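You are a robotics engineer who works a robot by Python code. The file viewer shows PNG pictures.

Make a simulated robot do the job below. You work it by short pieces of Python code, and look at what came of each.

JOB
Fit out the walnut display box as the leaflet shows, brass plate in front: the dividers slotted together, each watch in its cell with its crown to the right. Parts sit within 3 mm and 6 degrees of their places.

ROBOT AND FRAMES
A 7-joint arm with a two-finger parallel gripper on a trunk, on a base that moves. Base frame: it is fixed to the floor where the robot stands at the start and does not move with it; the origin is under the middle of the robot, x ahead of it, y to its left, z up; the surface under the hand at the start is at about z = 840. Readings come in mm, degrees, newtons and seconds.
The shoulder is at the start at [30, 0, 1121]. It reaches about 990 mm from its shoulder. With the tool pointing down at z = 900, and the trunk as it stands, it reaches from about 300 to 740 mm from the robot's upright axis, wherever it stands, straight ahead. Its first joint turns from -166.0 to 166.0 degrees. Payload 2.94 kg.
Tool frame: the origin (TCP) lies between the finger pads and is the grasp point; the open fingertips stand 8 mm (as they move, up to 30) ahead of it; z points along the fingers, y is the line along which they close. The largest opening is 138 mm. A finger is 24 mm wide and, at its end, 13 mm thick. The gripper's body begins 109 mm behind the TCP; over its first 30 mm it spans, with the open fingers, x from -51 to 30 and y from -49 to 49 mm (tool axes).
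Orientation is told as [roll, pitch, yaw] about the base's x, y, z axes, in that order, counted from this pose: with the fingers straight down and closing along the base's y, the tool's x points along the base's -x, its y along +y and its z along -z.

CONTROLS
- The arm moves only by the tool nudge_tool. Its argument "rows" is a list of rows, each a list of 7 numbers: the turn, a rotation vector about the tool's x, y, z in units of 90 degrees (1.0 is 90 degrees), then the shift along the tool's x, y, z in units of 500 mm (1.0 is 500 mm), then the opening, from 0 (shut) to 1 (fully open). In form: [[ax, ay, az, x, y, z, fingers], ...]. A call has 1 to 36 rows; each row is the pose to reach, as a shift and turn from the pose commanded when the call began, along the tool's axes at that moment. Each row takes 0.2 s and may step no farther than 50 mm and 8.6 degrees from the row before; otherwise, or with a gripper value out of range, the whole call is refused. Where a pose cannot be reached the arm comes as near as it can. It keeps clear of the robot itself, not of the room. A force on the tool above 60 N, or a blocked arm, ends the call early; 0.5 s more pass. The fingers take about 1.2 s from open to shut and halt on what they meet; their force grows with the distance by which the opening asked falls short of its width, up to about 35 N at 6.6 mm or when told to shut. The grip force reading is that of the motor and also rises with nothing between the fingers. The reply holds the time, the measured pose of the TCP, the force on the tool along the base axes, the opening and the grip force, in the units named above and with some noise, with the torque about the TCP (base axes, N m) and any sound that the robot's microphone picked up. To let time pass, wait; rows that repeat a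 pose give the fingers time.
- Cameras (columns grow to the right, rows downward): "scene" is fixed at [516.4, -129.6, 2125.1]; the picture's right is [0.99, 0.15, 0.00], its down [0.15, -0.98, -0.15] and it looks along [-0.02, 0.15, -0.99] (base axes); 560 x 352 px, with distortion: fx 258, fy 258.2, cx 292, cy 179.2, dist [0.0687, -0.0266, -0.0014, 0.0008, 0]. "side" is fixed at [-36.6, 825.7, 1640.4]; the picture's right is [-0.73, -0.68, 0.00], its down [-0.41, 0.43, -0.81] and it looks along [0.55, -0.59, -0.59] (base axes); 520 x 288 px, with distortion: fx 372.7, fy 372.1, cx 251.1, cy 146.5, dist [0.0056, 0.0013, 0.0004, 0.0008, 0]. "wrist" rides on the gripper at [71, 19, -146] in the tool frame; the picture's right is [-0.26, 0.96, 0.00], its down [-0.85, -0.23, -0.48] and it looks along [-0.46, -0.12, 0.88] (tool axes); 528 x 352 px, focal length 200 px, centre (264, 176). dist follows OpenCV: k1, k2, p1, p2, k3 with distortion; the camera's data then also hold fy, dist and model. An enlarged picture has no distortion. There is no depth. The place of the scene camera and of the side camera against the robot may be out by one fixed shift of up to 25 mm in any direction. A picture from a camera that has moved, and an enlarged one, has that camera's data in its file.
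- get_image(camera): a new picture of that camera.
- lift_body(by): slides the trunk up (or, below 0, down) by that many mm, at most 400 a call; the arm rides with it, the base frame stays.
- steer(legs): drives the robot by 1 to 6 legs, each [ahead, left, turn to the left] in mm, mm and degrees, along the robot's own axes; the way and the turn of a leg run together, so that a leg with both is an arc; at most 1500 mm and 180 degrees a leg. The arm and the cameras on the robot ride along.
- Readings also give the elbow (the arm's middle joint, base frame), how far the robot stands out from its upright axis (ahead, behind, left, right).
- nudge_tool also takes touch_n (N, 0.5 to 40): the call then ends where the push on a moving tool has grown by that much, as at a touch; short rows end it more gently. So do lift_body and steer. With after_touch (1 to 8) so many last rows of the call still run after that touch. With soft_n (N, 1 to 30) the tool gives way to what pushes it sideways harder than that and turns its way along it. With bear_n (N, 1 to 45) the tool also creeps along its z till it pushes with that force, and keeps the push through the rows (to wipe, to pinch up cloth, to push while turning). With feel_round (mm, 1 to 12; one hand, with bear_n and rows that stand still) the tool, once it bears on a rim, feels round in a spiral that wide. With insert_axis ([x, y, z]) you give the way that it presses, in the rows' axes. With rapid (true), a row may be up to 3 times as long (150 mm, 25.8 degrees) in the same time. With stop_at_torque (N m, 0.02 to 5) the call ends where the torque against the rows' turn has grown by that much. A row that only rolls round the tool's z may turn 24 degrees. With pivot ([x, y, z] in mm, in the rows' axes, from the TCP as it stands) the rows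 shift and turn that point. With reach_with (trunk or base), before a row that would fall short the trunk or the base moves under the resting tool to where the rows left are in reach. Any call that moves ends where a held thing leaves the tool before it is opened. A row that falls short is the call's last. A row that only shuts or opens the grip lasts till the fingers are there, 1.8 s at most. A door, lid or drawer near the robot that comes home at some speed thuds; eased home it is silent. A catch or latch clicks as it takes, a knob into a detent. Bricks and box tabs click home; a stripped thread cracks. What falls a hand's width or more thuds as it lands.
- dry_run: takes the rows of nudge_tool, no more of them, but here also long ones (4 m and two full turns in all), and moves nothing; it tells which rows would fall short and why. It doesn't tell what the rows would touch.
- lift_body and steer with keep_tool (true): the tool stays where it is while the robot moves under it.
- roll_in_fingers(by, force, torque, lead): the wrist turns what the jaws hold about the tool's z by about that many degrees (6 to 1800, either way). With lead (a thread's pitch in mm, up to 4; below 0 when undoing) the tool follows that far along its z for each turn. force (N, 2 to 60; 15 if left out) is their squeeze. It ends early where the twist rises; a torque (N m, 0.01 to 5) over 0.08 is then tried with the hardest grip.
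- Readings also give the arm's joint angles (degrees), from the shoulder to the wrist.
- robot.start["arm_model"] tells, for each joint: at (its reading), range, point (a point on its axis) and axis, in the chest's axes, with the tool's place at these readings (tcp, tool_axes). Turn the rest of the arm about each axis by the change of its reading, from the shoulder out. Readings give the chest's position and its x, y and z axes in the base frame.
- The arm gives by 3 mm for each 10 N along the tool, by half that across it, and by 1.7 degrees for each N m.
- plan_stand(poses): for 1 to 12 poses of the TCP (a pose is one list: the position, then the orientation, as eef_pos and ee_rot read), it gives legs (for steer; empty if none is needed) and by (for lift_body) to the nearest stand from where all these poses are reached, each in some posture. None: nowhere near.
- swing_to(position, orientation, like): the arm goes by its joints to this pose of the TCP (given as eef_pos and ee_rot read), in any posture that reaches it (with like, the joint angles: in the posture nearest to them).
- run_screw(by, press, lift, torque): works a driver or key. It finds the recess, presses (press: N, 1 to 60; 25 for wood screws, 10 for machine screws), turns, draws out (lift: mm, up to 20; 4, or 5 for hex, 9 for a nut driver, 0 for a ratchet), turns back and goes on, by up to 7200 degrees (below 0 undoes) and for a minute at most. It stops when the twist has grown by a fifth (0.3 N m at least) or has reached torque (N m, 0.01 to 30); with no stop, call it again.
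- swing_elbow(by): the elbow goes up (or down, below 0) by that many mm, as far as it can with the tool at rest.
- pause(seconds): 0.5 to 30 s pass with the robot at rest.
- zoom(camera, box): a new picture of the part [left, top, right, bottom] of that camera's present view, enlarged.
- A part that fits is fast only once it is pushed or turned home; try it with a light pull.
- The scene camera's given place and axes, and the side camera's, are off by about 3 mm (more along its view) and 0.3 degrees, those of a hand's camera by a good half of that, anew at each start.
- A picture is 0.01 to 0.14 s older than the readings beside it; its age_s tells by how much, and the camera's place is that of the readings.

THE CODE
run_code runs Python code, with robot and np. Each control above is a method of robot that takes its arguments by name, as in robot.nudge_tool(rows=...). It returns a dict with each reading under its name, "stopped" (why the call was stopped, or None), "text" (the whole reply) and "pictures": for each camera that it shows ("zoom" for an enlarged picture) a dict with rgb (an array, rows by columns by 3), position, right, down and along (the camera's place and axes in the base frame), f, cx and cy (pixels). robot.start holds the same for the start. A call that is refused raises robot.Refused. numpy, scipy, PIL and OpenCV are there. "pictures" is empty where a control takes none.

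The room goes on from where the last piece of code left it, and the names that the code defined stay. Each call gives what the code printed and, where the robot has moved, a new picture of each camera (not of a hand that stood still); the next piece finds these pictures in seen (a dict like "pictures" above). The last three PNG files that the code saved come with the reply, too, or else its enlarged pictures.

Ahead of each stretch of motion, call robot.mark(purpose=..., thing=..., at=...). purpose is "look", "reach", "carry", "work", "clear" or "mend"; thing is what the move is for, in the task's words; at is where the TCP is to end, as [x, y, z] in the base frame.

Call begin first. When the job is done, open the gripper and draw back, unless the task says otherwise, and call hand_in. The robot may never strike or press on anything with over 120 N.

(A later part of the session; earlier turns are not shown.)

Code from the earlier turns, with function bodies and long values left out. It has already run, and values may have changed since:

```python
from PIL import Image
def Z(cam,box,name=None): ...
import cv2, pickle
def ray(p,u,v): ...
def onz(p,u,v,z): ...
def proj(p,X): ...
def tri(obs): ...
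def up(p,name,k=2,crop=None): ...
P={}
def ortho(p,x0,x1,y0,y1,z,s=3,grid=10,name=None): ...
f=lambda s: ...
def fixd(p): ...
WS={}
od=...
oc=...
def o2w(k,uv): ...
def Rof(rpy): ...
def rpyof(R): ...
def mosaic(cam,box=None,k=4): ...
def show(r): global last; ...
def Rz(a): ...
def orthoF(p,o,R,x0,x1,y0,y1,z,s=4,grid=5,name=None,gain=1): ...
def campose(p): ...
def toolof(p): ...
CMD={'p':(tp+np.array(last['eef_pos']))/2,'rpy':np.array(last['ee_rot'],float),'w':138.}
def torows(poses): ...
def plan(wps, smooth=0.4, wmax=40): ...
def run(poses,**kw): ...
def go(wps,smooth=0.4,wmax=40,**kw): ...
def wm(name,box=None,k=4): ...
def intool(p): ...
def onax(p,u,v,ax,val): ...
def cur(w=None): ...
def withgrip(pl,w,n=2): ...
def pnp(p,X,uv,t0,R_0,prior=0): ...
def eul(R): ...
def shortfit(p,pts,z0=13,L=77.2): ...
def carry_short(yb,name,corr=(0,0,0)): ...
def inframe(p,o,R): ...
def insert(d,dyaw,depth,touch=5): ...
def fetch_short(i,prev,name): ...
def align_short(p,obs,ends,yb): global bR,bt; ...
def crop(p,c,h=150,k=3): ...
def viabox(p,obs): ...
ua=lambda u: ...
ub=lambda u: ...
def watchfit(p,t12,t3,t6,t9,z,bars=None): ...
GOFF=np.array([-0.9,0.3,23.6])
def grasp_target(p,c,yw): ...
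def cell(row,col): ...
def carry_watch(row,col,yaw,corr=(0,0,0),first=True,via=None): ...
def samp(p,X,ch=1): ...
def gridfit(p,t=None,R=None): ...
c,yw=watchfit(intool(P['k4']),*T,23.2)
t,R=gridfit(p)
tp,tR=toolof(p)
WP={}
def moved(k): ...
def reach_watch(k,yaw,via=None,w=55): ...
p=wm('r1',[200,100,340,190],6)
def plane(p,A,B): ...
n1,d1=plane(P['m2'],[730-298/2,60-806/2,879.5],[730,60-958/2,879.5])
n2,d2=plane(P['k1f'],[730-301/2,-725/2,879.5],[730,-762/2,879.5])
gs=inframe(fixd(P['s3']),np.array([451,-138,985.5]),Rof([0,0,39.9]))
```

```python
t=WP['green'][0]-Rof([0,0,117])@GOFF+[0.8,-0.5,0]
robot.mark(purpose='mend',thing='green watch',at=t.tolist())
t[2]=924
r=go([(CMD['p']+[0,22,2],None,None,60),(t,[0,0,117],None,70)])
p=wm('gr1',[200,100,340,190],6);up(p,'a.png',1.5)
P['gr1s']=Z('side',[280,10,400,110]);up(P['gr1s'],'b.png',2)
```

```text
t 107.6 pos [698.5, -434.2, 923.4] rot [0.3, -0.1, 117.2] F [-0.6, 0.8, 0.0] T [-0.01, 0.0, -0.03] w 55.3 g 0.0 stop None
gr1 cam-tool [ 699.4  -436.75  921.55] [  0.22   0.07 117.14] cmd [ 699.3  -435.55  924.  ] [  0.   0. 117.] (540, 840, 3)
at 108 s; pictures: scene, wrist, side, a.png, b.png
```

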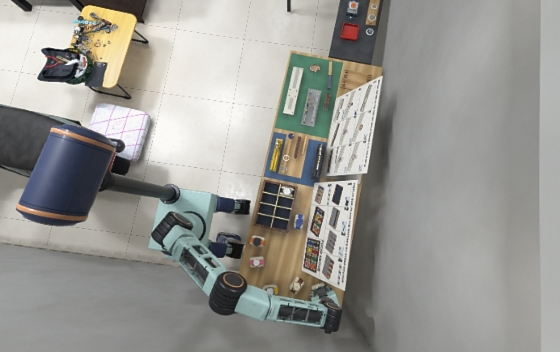

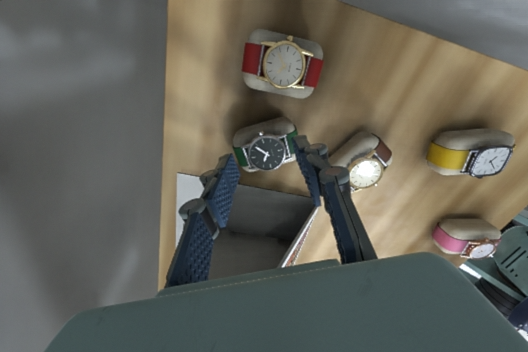

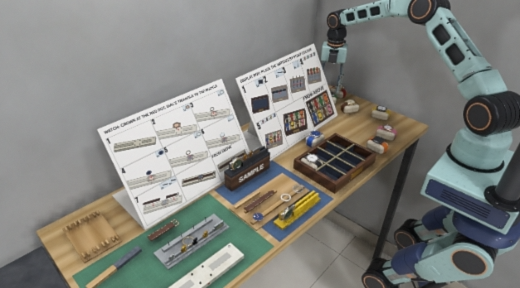

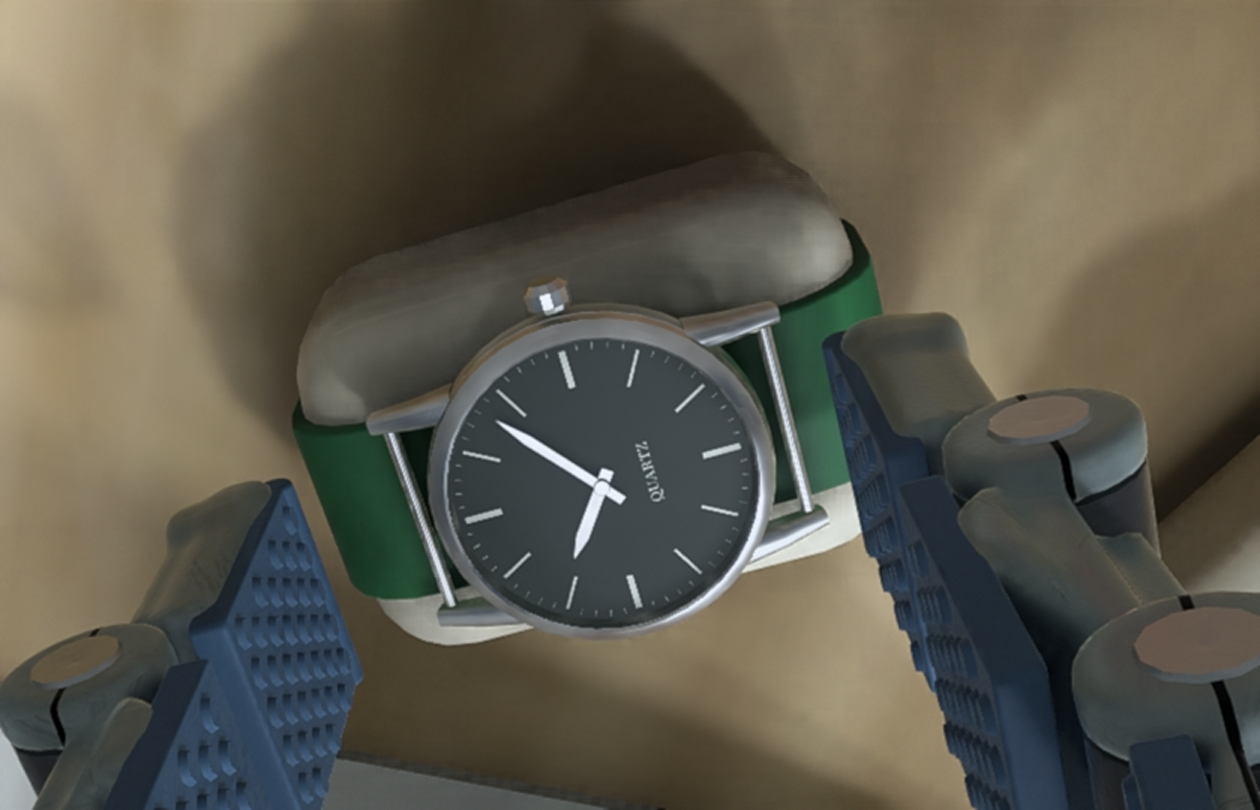

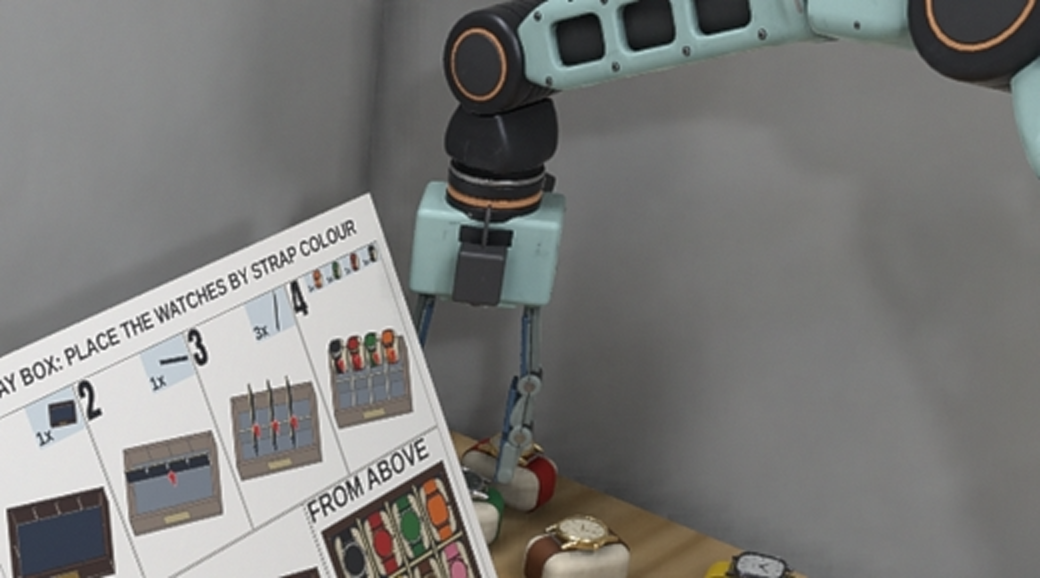

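```python
q=intool(P['k4'])
Bk=np.array([onz(q,*(np.array(u)/1.5),26.7) for u in[(356,381),(419,563),(757,276),(800,469)]]);print(Bk,Bk.mean(0))
Ek=np.array([onax(q,*(np.array(u)/1.5),0,10.6) for u in[(259,342),(842,157)]]);print(Ek)
Ek=np.array([onz(q,*(np.array(u)/1.5),52) for u in[(259,342),(842,157)]]);ED=np.linalg.norm(Ek[0]-Ek[1]);print(ED)
def hoverfit(p,bars,em,zd=None):
    q=intool(p)
    E=np.array([onz(q,*(np.array(u)/1.5),52) for u in em]);ze=(52+146)*ED/np.linalg.norm(E[0]-E[1])-146-52+23.2
    zr=(toolof(p)[0][2]+p['rd']['eef_pos'][2])/2-907.15+23.2
    print('depth by cushion',ze,'by readings',zr)
    if zd is None: zd=(ze+zr)/2
    B=np.array([onz(q,*(np.array(u)/1.5),zd+3.5) for u in bars]);d=B[2]+B[3]-B[0]-B[1]
    m=B.mean(0)-[0,0,3.5];dyaw=np.degrees(np.arctan2(d[0],d[1]))
    print('centre',m,'dyaw',dyaw,'span',np.linalg.norm(d)/2,'bar',np.linalg.norm(B[0]-B[1]),np.linalg.norm(B[2]-B[3]))
    return m,dyaw
hoverfit(P['k2'],[(358,378),(420,558),(756,273),(799,464)],[(261,339),(839,155)])
m,dyaw=hoverfit(P['gr1'],[(391,434),(449,604),(766,329),(807,511)],[(299,402),(843,219)])
watchfit(intool(P['gr1']),*(np.array([(484,516),(567,370),(721,451),(634,591)])/1.5),m[2])
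```

```text
[[ 10.51 -20.73  26.7 ]
 [-11.21 -20.86  26.7 ]
 [ 10.65  21.29  26.7 ]
 [-11.09  21.09  26.7 ]] [-0.28  0.2  26.7 ]
[[ 10.6  -34.64  47.52]
 [ 10.6   34.14  59.06]]
69.58869080430932
depth by cushion 24.99301746999252 by readings 25.381638029522104
centre [-0.67  0.13 25.19] dyaw 0.2502139735512426 span 42.16617548116106 bar 21.67615752345069 21.73098739197325
depth by cushion 38.31148168552805 by readings 38.52436006802289
centre [-2.16  2.08 38.42] dyaw 0.903041694094848 span 42.39592907656663 bar 21.580736239029847 21.82666518752489
centre [-2.11  2.07 38.42] yaw -91.21693835797306 89.07109177040418 dia 27.050735388922483 27.056879735537574
at 108 s; pictures: none, as the robot has not moved
```

```python
def grip_watch(k,m,dyaw):
    g=CMD['p']+Rof(CMD['rpy'])@(m-np.array([-0.9,0.2,22.9]))
    robot.mark(purpose='reach',thing=k+' watch',at=g.tolist())
    rpy=CMD['rpy']+[0,0,dyaw-0.18]
    r=run(withgrip(plan([(g+[0,0,7],rpy,None,30),(g,None,None,20)]),25))
    p=wm(k+'_g',[200,110,340,200],6);up(p,'a.png',1.5)
    return r
r=grip_watch('green',m,dyaw)
```

```text
t 109.7 pos [694.4, -433.4, 907.8] rot [0.0, 0.0, 117.6] F [0.4, 0.2, 2.5] T [0.05, -0.04, 0.01] w 45.4 g 34.8 stop None
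green_g cam-tool [ 694.72 -435.85  906.72] [  0.06   0.05 117.56] cmd [ 697.05 -435.28  908.48] [  0.     0.   117.72] (540, 840, 3)
at 110 s; pictures: scene, wrist, side, a.png
```

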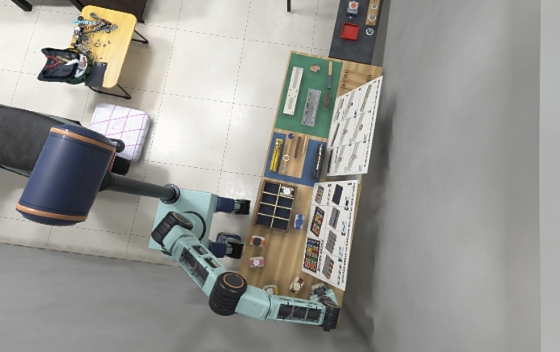

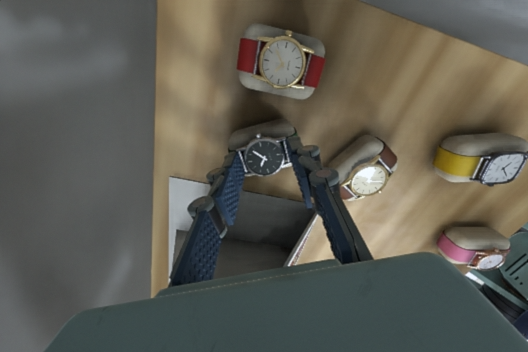

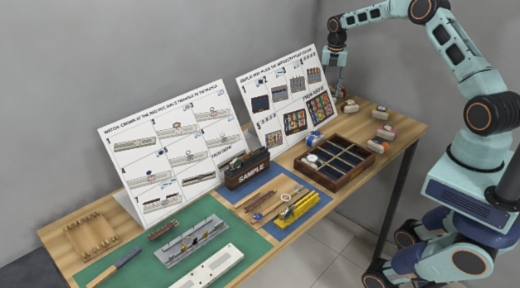

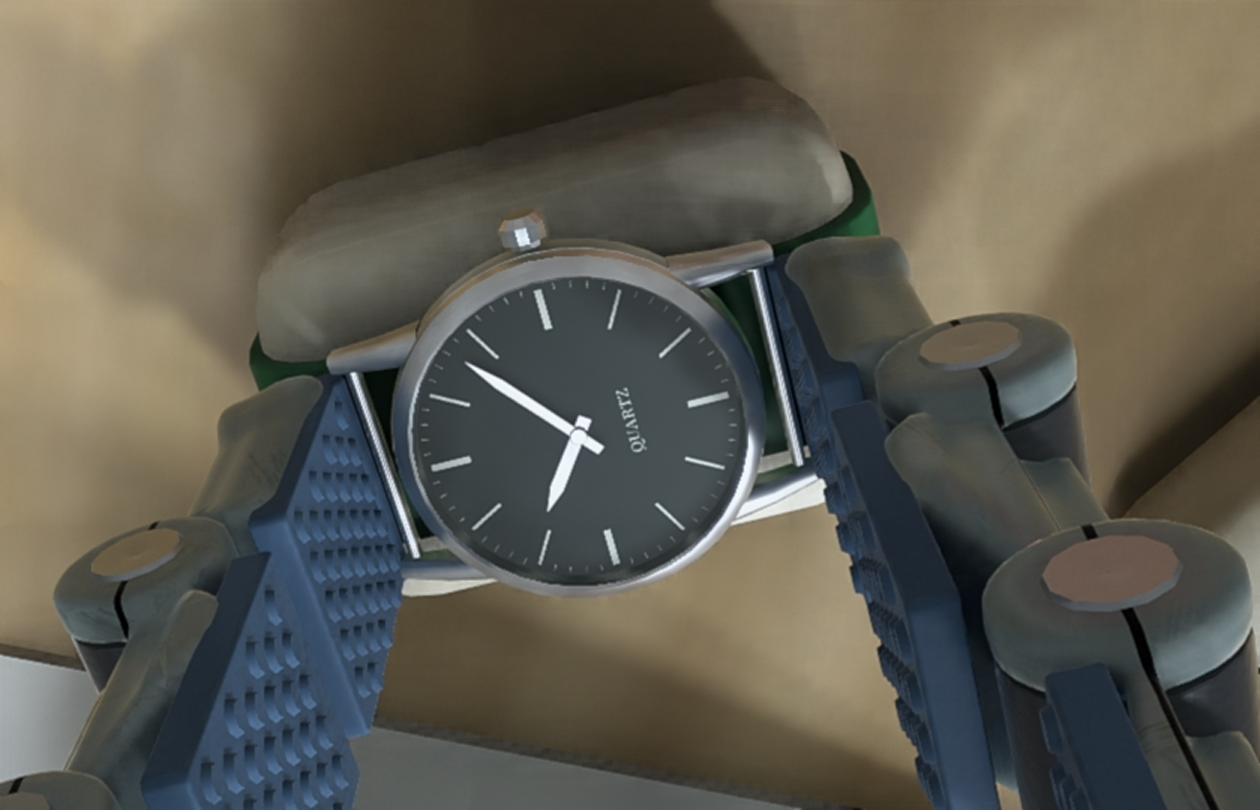

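```python
def slip(p0,p1):
    # compare the watch head in two wrist mosaics of the same box
    def g(p):
        a=cv2.cvtColor(p['rgb'],cv2.COLOR_RGB2GRAY).astype(np.float32);a=np.log(a+20);return cv2.GaussianBlur(a,(0,0),1)-cv2.GaussianBlur(a,(0,0),4)
    a,b=g(p0),g(p1);out=[]
    for x,y in[(255,310),(520,245),(388,290),(350,160)]:
        m=cv2.matchTemplate(b[y-75:y+75,x-50:x+50],a[y-60:y+60,x-35:x+35],cv2.TM_CCOEFF_NORMED);_,s,_,l=cv2.minMaxLoc(m);out.append((l[0]-15,l[1]-15,s))
    out=np.array(out);print('slip px',out.ravel());return np.abs(out[:,:2]).max()
def lift_check(k,row,col):
    robot.mark(purpose='carry',thing=k+' watch',at=(cell(row,col)+[0,0,36.5]).tolist())
    go([(CMD['p']+[0,0,12],None,None,40)],smooth=0.2)
    p=wm(k+'_l',[200,110,340,200],6);up(p,'c.png',1)
    return slip(P[k+'_g'],p)
def over_cell(k,c,row,col):
    p=wm(k+'_o',[90,0,470,250],5);t,R=gridfit(p);tp,tR=toolof(p)
    b=R.T@(tp+tR@(c+[0,0,44.8])-t);mid=R.T@(tp+tR@(c+[0,0,30])-t);rel=rpyof(R.T@tR)
    d=np.array([38 if row=='back' else -38,78-52*col])-mid[:2];dyaw=-(rel[2]%180-90+0.1)
    print('bottom',b,'rel',rel,'corr',d,dyaw)
    im=p['rgb'].copy()
    for y in(-52,0,52):
        uv=proj(p,np.array([[-77.2,y,-2],[77.2,y,-2]])@R.T+t).round().astype(int);cv2.line(im,tuple(map(int,uv[0])),tuple(map(int,uv[1])),(255,0,0),2)
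    uv=proj(p,np.array([[0,-105,-2],[0,105,-2]])@R.T+t).round().astype(int);cv2.line(im,tuple(map(int,uv[0])),tuple(map(int,uv[1])),(255,0,0),2)
    up(im,'a.png',0.55)
    slip(P[k+'_g'],mosaic('wrist',[200,110,340,200],6))
    P[k+'_os']=Z('side',[280,115,390,195]);up(P[k+'_os'],'b.png',2)
    return d,dyaw,b[2]+32
def inhand(k,bars,zd=23.2):
    B=np.array([onz(intool(P[k+'_g']),*(np.array(u)/1.5),zd+3.5) for u in bars]);d=B[2]+B[3]-B[0]-B[1]
    print('in hand',B.mean(0)-[0,0,3.5],np.degrees(np.arctan2(d[0],d[1])),'span',np.linalg.norm(d)/2);return B.mean(0)-[0,0,3.5]
c=inhand('green',[(354,373),(416,557),(756,271),(798,464)])
assert lift_check('green','back',2)<=2
r=carry_watch('back',2,86.6,corr=[0.6,1.2,0],first=False,via=[555,-425,975])
a=over_cell('green',c,'back',2)
```

```text
in hand [ 0.42  0.18 23.2 ] -0.1782243022902712 span 41.95797816306828
t 110.7 pos [695.0, -433.5, 917.4] rot [0.2, 0.0, 117.6] F [0.6, -0.6, -0.8] T [0.0, 0.03, 0.0] w 45.4 g 34.6 stop None
green_l cam-tool [ 693.83 -436.57  918.94] [  0.14   0.01 117.6 ] cmd [ 697.05 -435.28  920.48] [  0.     0.   117.72] (540, 840, 3)
slip px [0.   0.   1.   0.   0.   1.   0.   0.   1.   0.   0.   0.98]
t 114.5 pos [476.2, -117.4, 949.5] rot [0.3, -0.2, 86.9] F [-1.1, 0.0, -0.4] T [-0.01, 0.01, 0.01] w 45.4 g 34.6 stop None
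green_o cam-tool [ 475.84 -119.23  949.74] [ 0.11 -0.06 86.98] cmd [ 477.83 -118.35  951.  ] [ 0.   0.  86.6] (1250, 1900, 3)
grid [439.41 -90.58 880.08] [-0.04  0.07 -3.36] n 93 long 20 ends 5 rms 0.18
bottom [ 37.74 -26.81   1.69] rel [ 0.04 -0.1  90.34] corr [0.25 0.84] -0.4428772536300073
slip px [0.   0.   0.88 0.   0.   0.92 0.   0.   1.   0.   0.   0.8 ]
at 115 s; pictures: scene, wrist, side, c.png, a.png, b.png
```

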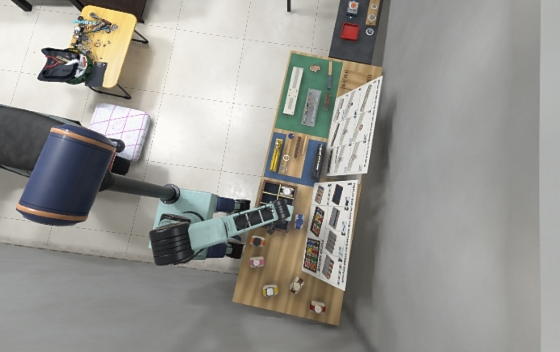

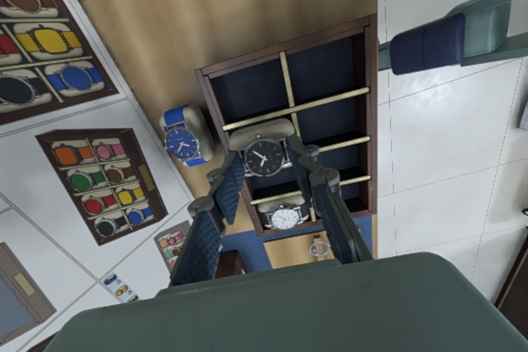

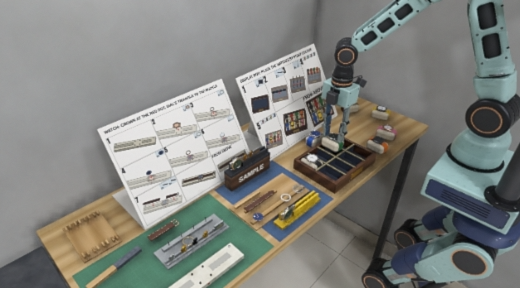

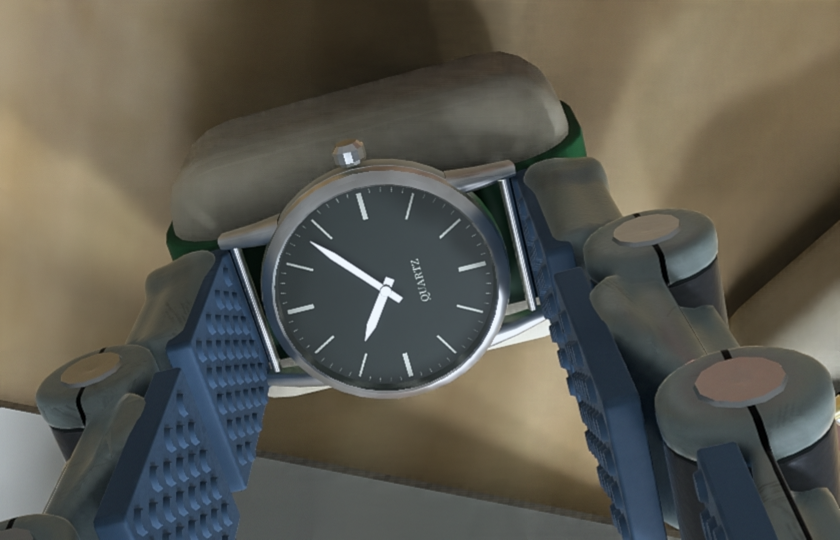

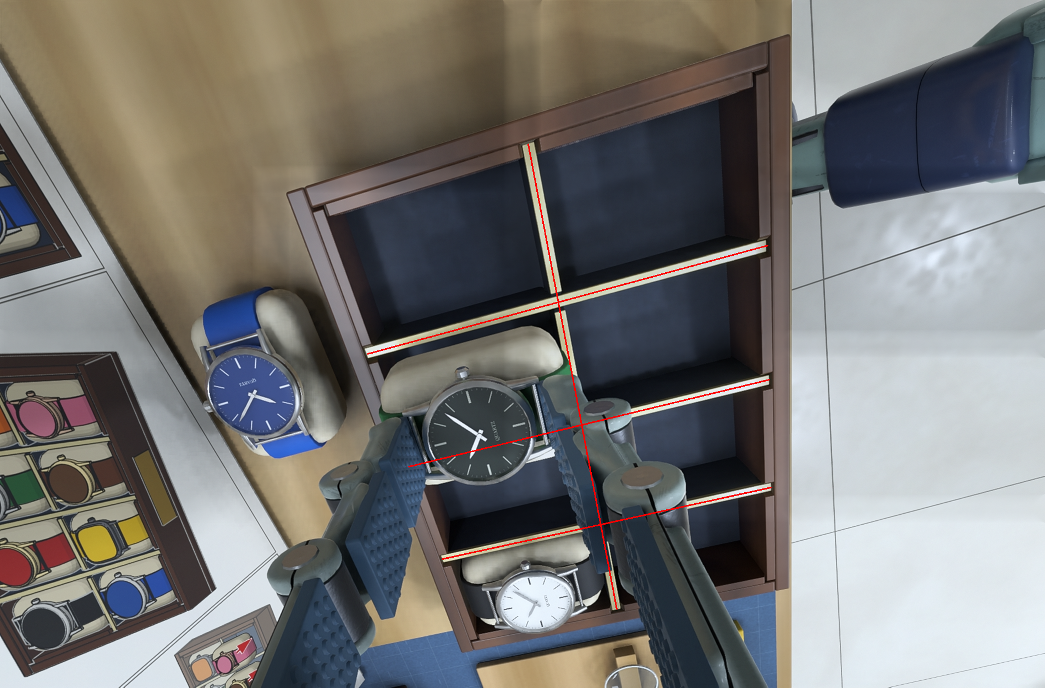

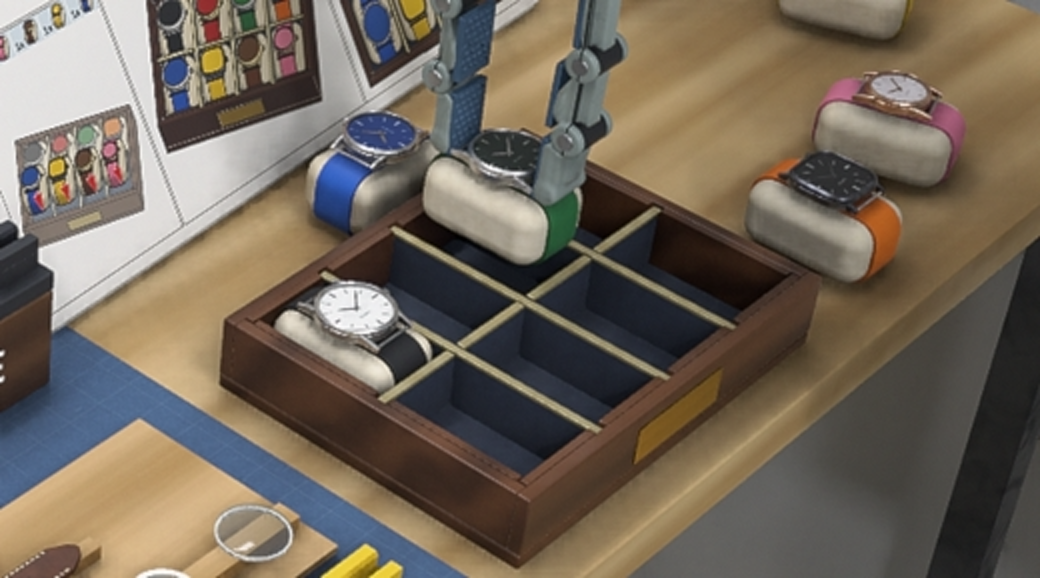

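```python
def place(k,c,a):
    assert np.abs(a[0]).max()<3.5 and abs(a[1])<1.5
    r=insert(*a,touch=5)
    p=wm(k+'_p',[90,0,470,250],3);t,R=gridfit(p);tp,tR=toolof(p);d=R.T@(tp+tR@c-t);print('dial in box',d)
    P[k+'_ps']=Z('side',[280,115,390,195]);up(P[k+'_ps'],'c.png',2)
    assert d[2]+c[2]-23.2<14.3
    robot.mark(purpose='clear',thing=k+' watch',at=CMD['p'].tolist())
    run([cur(55)])
place('green',c,a)
assert not moved('red')
r=reach_watch.__call__ if False else None
def reach_watch(k,yaw,via=None,viayaw=None,w=55):
    t=WP[k][0]-Rof([0,0,yaw])@GOFF+[0.3,-0.5,0]
    robot.mark(purpose='reach',thing=k+' watch',at=t.tolist())
    t[2]=924
    p0=CMD['p'].copy()
    u=(t if via is None else np.array(via))-p0;u[2]=0;u/=np.linalg.norm(u)
    v=t-(p0 if via is None else np.array(via));v[2]=0;v/=np.linalg.norm(v)
    wp=[([p0[0],p0[1],938],None,None,70),(np.array([p0[0],p0[1],955])+18*u,None,None,150)]
    if via is not None: wp+=[(via,None if viayaw is None else [0,0,viayaw],None,220)]
    wp+=[(t+[0,0,24]-14*v,[0,0,yaw],w,220),(t+[0,0,12],None,None,90),(t,None,None,50)]
    pl=plan(wp);tx=robot.dry_run(rows=torows(pl))['text'];assert tx=='every row is in reach',tx
    return run(pl)
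r=reach_watch('red',-89.6,via=[545,-400,955],viayaw=-25)
p=wm('r2',[200,100,340,190],6);up(p,'a.png',1.5)
P['r2s']=Z('side',[280,115,390,195]);up(P['r2s'],'b.png',2)
```

```text
t 117.3 pos [477.3, -117.4, 914.6] rot [0.1, 0.0, 86.4] F [0.0, -0.3, 2.7] T [-0.07, -0.03, -0.03] w 45.4 g 34.3 stop None
went down 36.19087579629786 of 33.69087579629786 cam [ 476.32 -119.    915.45] cmd [ 478.13 -117.53  914.81]
green_p cam-tool [ 476.32 -119.    915.45] [-0.03 -0.03 86.31] cmd [ 478.13 -117.53  914.81] [ 0.    0.   86.16] (750, 1140, 3)
grid [439.56 -91.76 880.76] [-0.17  0.03 -3.49] n 111 long 22 ends 5 rms 0.21
dial in box [ 38.19 -25.39  11.43]
t 117.9 pos [477.5, -117.4, 914.1] rot [0.0, 0.0, 86.4] F [0.0, 0.5, 2.1] T [-0.04, 0.01, 0.02] w 55.4 g 0.1 stop None
red match 0.99 shift 0 0
t 124.1 pos [699.9, -510.3, 921.0] rot [-0.3, 0.2, -89.7] F [-0.2, -0.7, 0.0] T [0.03, 0.01, -0.01] w 55.4 g 0.2 stop None
r2 cam-tool [ 699.92 -512.03  920.1 ] [ -0.39   0.19 -89.66] cmd [ 700.02 -510.58  924.  ] [  0.    0.  -89.6] (540, 840, 3)
at 124 s; pictures: scene, wrist, side, c.png, a.png, b.png
```

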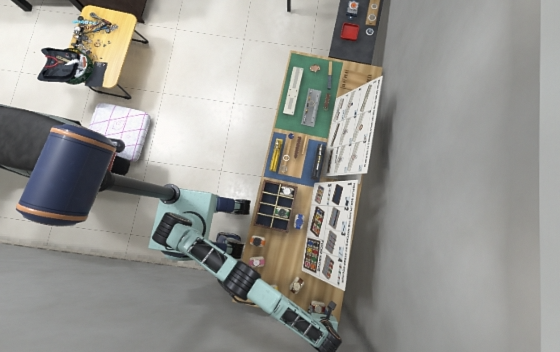

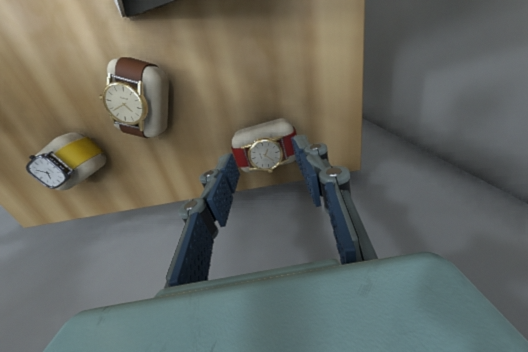

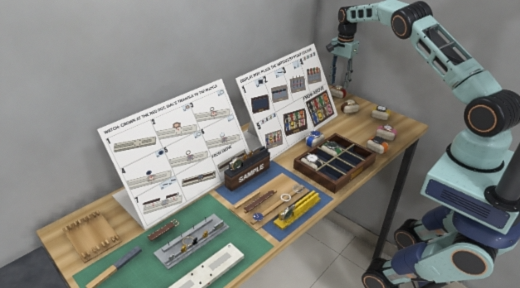

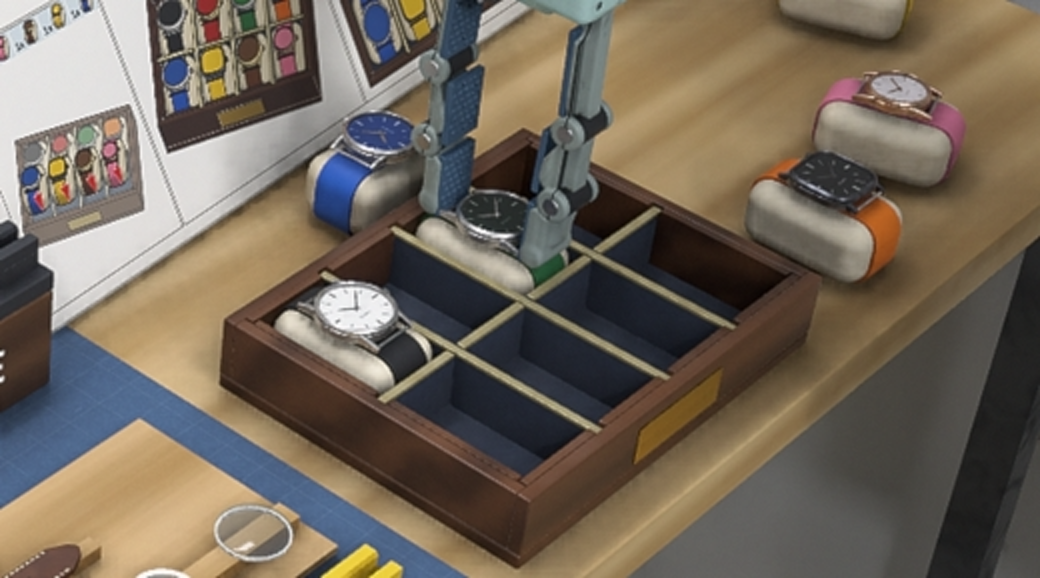

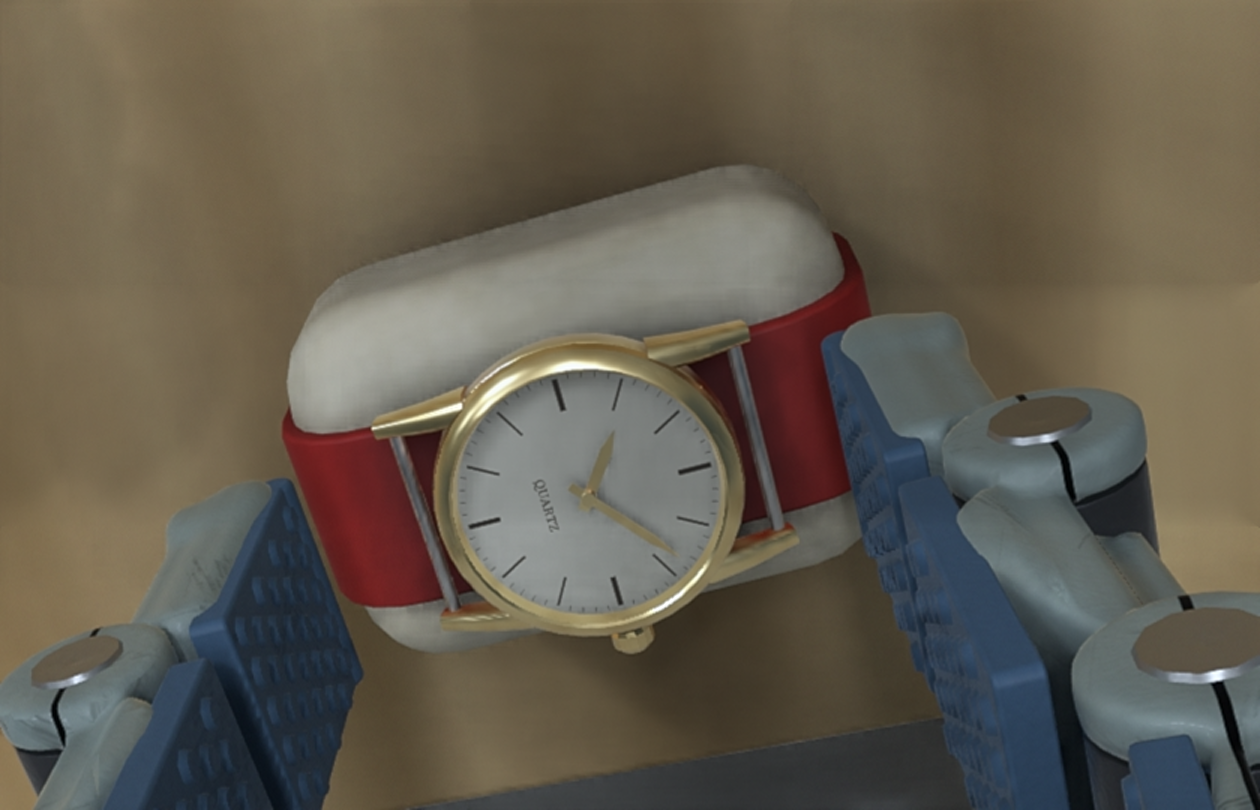

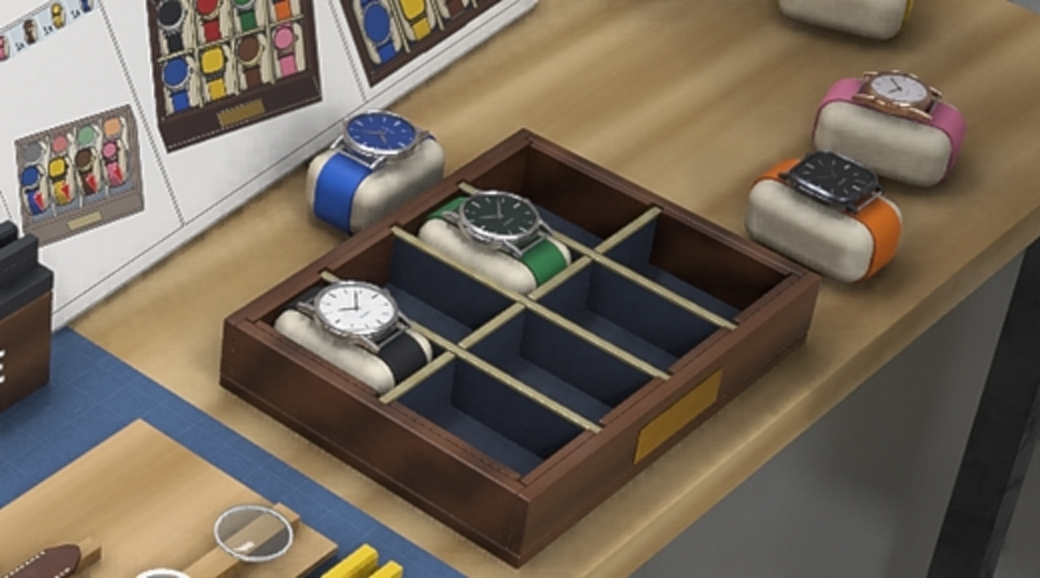

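```python
m,dyaw=hoverfit(P['r2'],[(397,437),(452,610),(735,348),(777,529)],[(290,409),(833,232)])
assert np.abs(m[:2]).max()<4 and abs(dyaw)<3
r=grip_watch('red',m,dyaw)
```

```text
depth by cushion 38.60965438651915 by readings 36.598627665072925
centre [-2.79  0.47 37.6 ] dyaw 0.16574054183908615 span 38.20724424948488 bar 21.81219980504967 21.82187434536315
t 126.1 pos [699.9, -512.7, 908.2] rot [-0.3, 0.1, -89.7] F [-0.2, -0.8, -0.5] T [-0.01, -0.01, 0.0] w 41.6 g 34.1 stop None
red_g cam-tool [ 697.11 -513.22  906.98] [ -0.34   0.11 -89.7 ] cmd [ 700.31 -512.46  909.3 ] [  0.     0.   -89.61] (540, 840, 3)
at 126 s; pictures: scene, wrist, side, a.png
```

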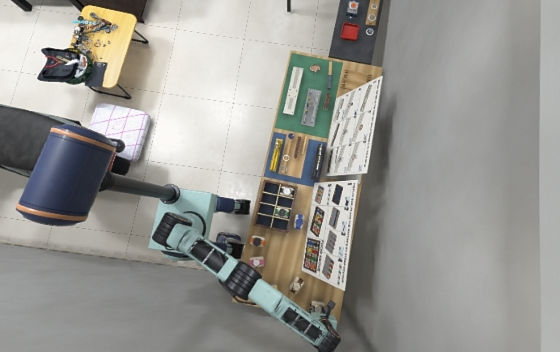

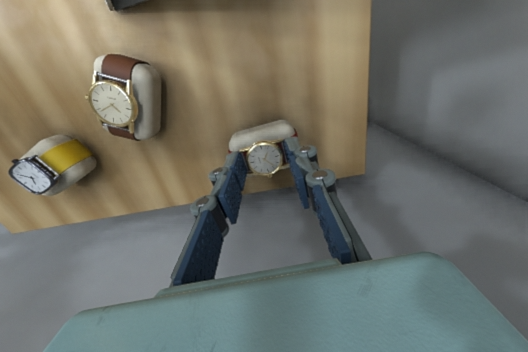

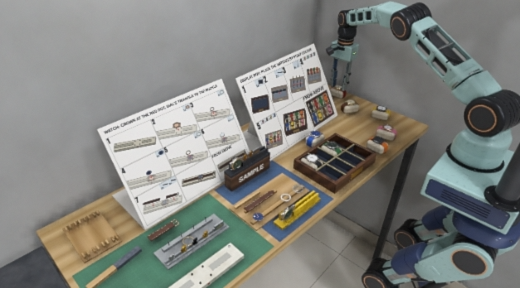

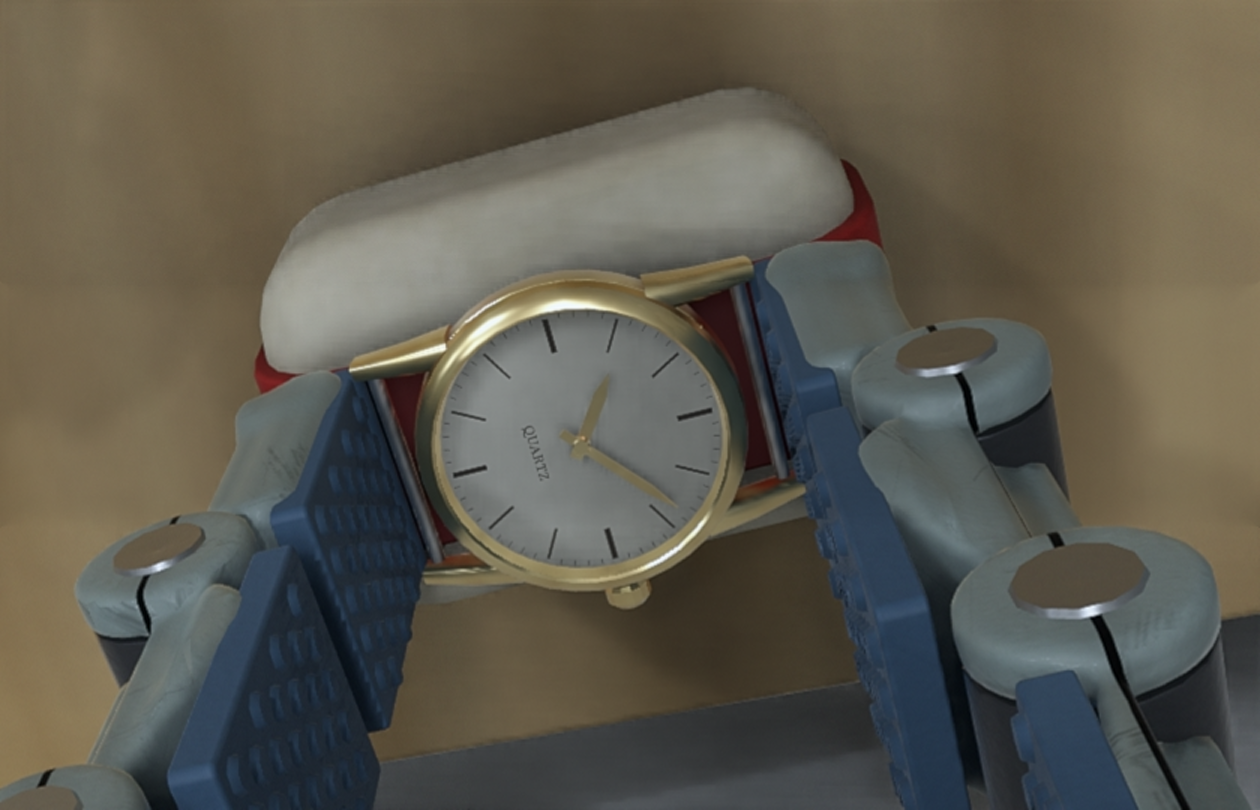

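```python
def carry_watch(row,col,yaw,corr=(0,0,0),first=False,via=None):
    t=cell(row,col)-Rof([0,0,yaw])@[-0.6,0.2,0]+np.array(corr);t[2]=954
    p0=CMD['p'].copy()
    u=(t if via is None else np.array(via))-p0;u[2]=0;u/=np.linalg.norm(u)
    v=t-(p0 if via is None else np.array(via));v[2]=0;v/=np.linalg.norm(v)
    w=[(p0+[0,0,10],None,None,40)] if first else []
    w+=[([p0[0],p0[1],962],None,None,110),(np.array([p0[0],p0[1],982])+18*u,None,None,150)]
    if via is not None: w+=[(via,None,None,200)]
    w+=[(t+[0,0,28]-14*v,[0,0,yaw],None,200),(t+[0,0,18],None,None,90),(t,None,None,50)]
    pl=plan(w);tx=robot.dry_run(rows=torows(pl))['text'];assert tx=='every row is in reach',tx
    return run(pl)
def inhand(k,bars,em):
    p=P[k+'_g'];q=intool(p)
    E=np.array([onz(q,*(np.array(u)/1.5),52) for u in em]);ze=(52+146)*ED/np.linalg.norm(E[0]-E[1])-146-52+23.2
    zr=(toolof(p)[0][2]+p['rd']['eef_pos'][2])/2-907.15+23.2
    return hoverfit(p,bars,em,0.7*ze+0.3*zr)[0]
c=inhand('red',[(376,381),(437,561),(739,286),(783,477)],[(262,346),(842,159)])
assert lift_check('red','back',1)<=2
r=carry_watch('back',1,-93.4,corr=[0.6,1.2,0],via=[545,-440,982])
a=over_cell('red',c,'back',1)
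```

```text
depth by cushion 23.750734591844644 by readings 23.63759297859458
centre [-0.95  0.15 23.72] dyaw 0.06900709638231017 span 38.20455028387717 bar 21.5273100742982 21.70536936294754
t 127.1 pos [699.0, -510.2, 920.5] rot [-0.4, 0.1, -89.6] F [0.0, 0.4, -0.5] T [0.0, 0.01, -0.01] w 41.6 g 34.7 stop None
red_l cam-tool [ 697.91 -513.81  919.26] [ -0.35   0.13 -89.59] cmd [ 700.31 -512.46  921.3 ] [  0.     0.   -89.61] (540, 840, 3)
slip px [0.   0.   1.   0.   0.   1.   0.   0.   1.   0.   0.   0.99]
t 131.8 pos [480.2, -64.2, 953.0] rot [-0.2, 0.2, -93.4] F [1.1, 0.2, -0.5] T [0.0, -0.02, -0.01] w 41.6 g 35.2 stop None
red_o cam-tool [480.01 -66.39 953.18] [ -0.25   0.24 -93.41] cmd [480.63 -65.22 954.  ] [  0.    0.  -93.4] (1250, 1900, 3)
grid [439.77 -91.86 880.12] [ 0.02 -0.09 -3.44] n 86 long 30 ends 3 rms 0.14
bottom [38.49 27.19  4.48] rel [ -0.34   0.23 -89.97] corr [-0.58 -1.13] -0.13392943030985408
slip px [0.   0.   0.88 0.   0.   0.94 0.   0.   0.7  0.   0.   0.71]
at 132 s; pictures: scene, wrist, side, c.png, a.png, b.png
```

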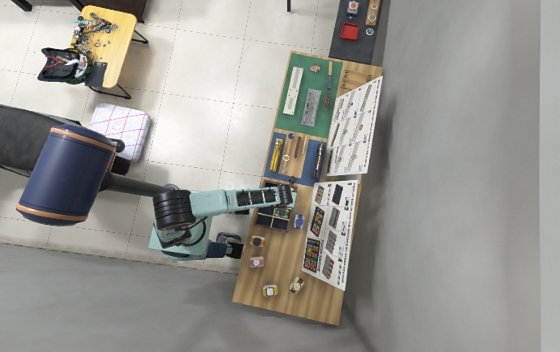

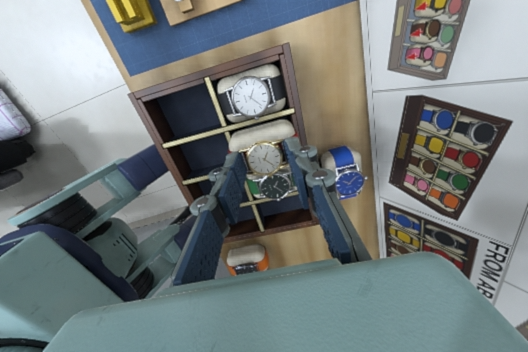

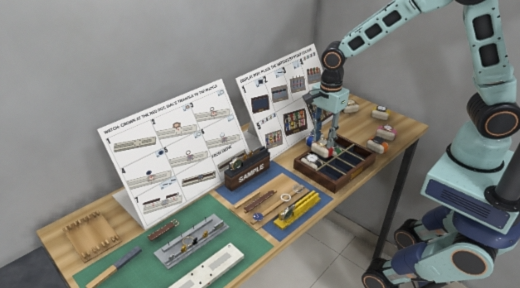

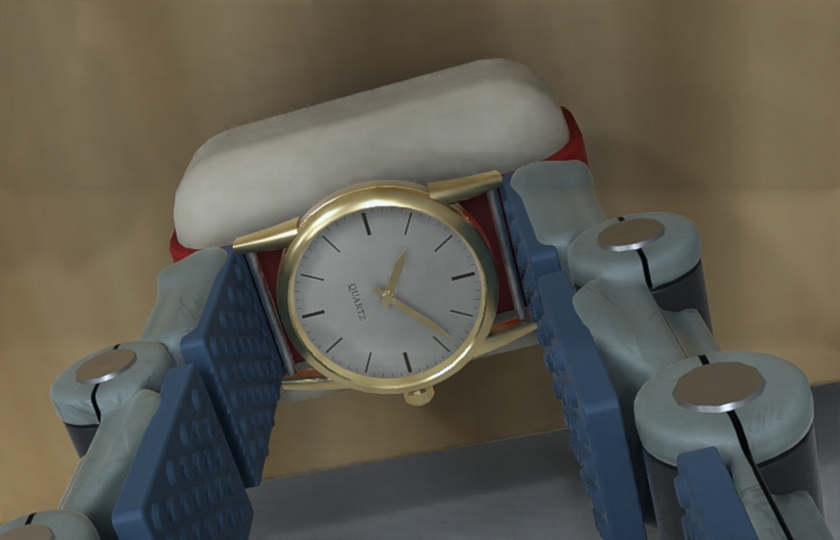

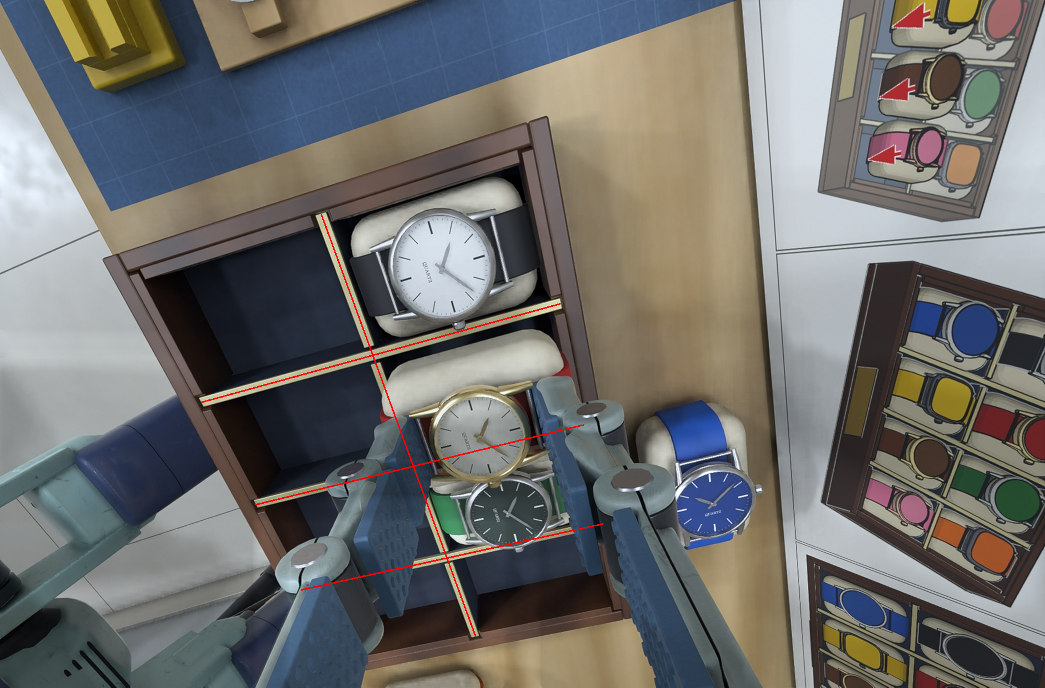

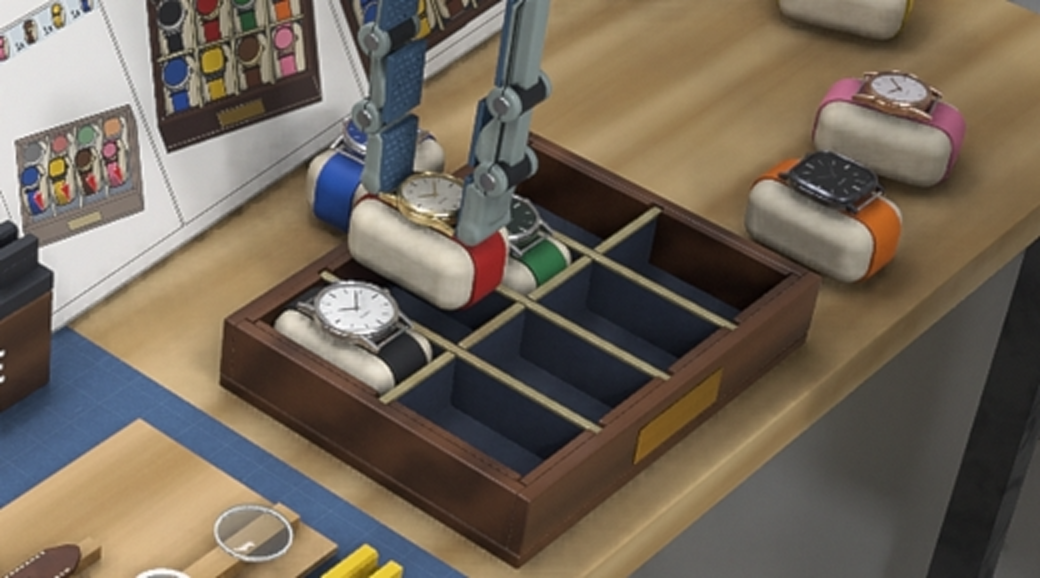

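```python
def place(k,c,a,w=55):
    assert np.abs(a[0]).max()<3.5 and abs(a[1])<1.5
    r=insert(a[0],a[1],a[2]-1,touch=5)
    p=wm(k+'_p',[90,0,470,250],3);t,R=gridfit(p);tp,tR=toolof(p);d=R.T@(tp+tR@c-t);print('dial in box',d)
    P[k+'_ps']=Z('side',[280,115,390,195])
    assert d[2]<14.3
    robot.mark(purpose='clear',thing=k+' watch',at=CMD['p'].tolist())
    run([cur(w)])
def hoverpics(k):
    p=wm(k+'_h',[200,100,340,190],6);up(p,'a.png',1.5)
    P[k+'_hs']=Z('side',[280,105,400,195]);up(P[k+'_hs'],'b.png',2)
place('red',c,a)
assert not moved('orange')
r=reach_watch('orange',-93.7)
hoverpics('orange')
```

```text
t 134.7 pos [478.5, -65.9, 915.6] rot [-0.1, 0.0, -93.4] F [-0.1, -1.5, 3.4] T [-0.07, 0.04, 0.0] w 41.6 g 35.3 stop None
went down 37.97549639383021 of 35.47549639383024 cam [478.05 -66.92 914.53] cmd [479.99 -66.32 916.02]
red_p cam-tool [478.05 -66.92 914.53] [ -0.24   0.04 -93.38] cmd [479.99 -66.32 916.02] [  0.     0.   -93.53] (750, 1140, 3)
grid [438.96 -91.36 879.26] [-0.18 -0.09 -3.35] n 96 long 32 ends 3 rms 0.15
dial in box [37.66 25.72 11.57]
t 135.3 pos [478.9, -65.0, 915.2] rot [-0.1, 0.0, -93.4] F [-0.5, 0.3, 1.4] T [0.0, -0.04, 0.01] w 55.2 g 0.1 stop None
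orange match 0.98 shift 0 0
t 137.8 pos [382.2, -266.9, 923.9] rot [-0.1, 0.1, -93.4] F [-0.2, 0.1, -0.4] T [0.02, -0.03, 0.03] w 55.2 g 0.1 stop None
orange_h cam-tool [ 381.5  -268.13  923.12] [ -0.16   0.19 -93.45] cmd [ 381.97 -266.34  924.  ] [  0.    0.  -93.7] (540, 840, 3)
at 138 s; pictures: scene, wrist, side, a.png, b.png
```

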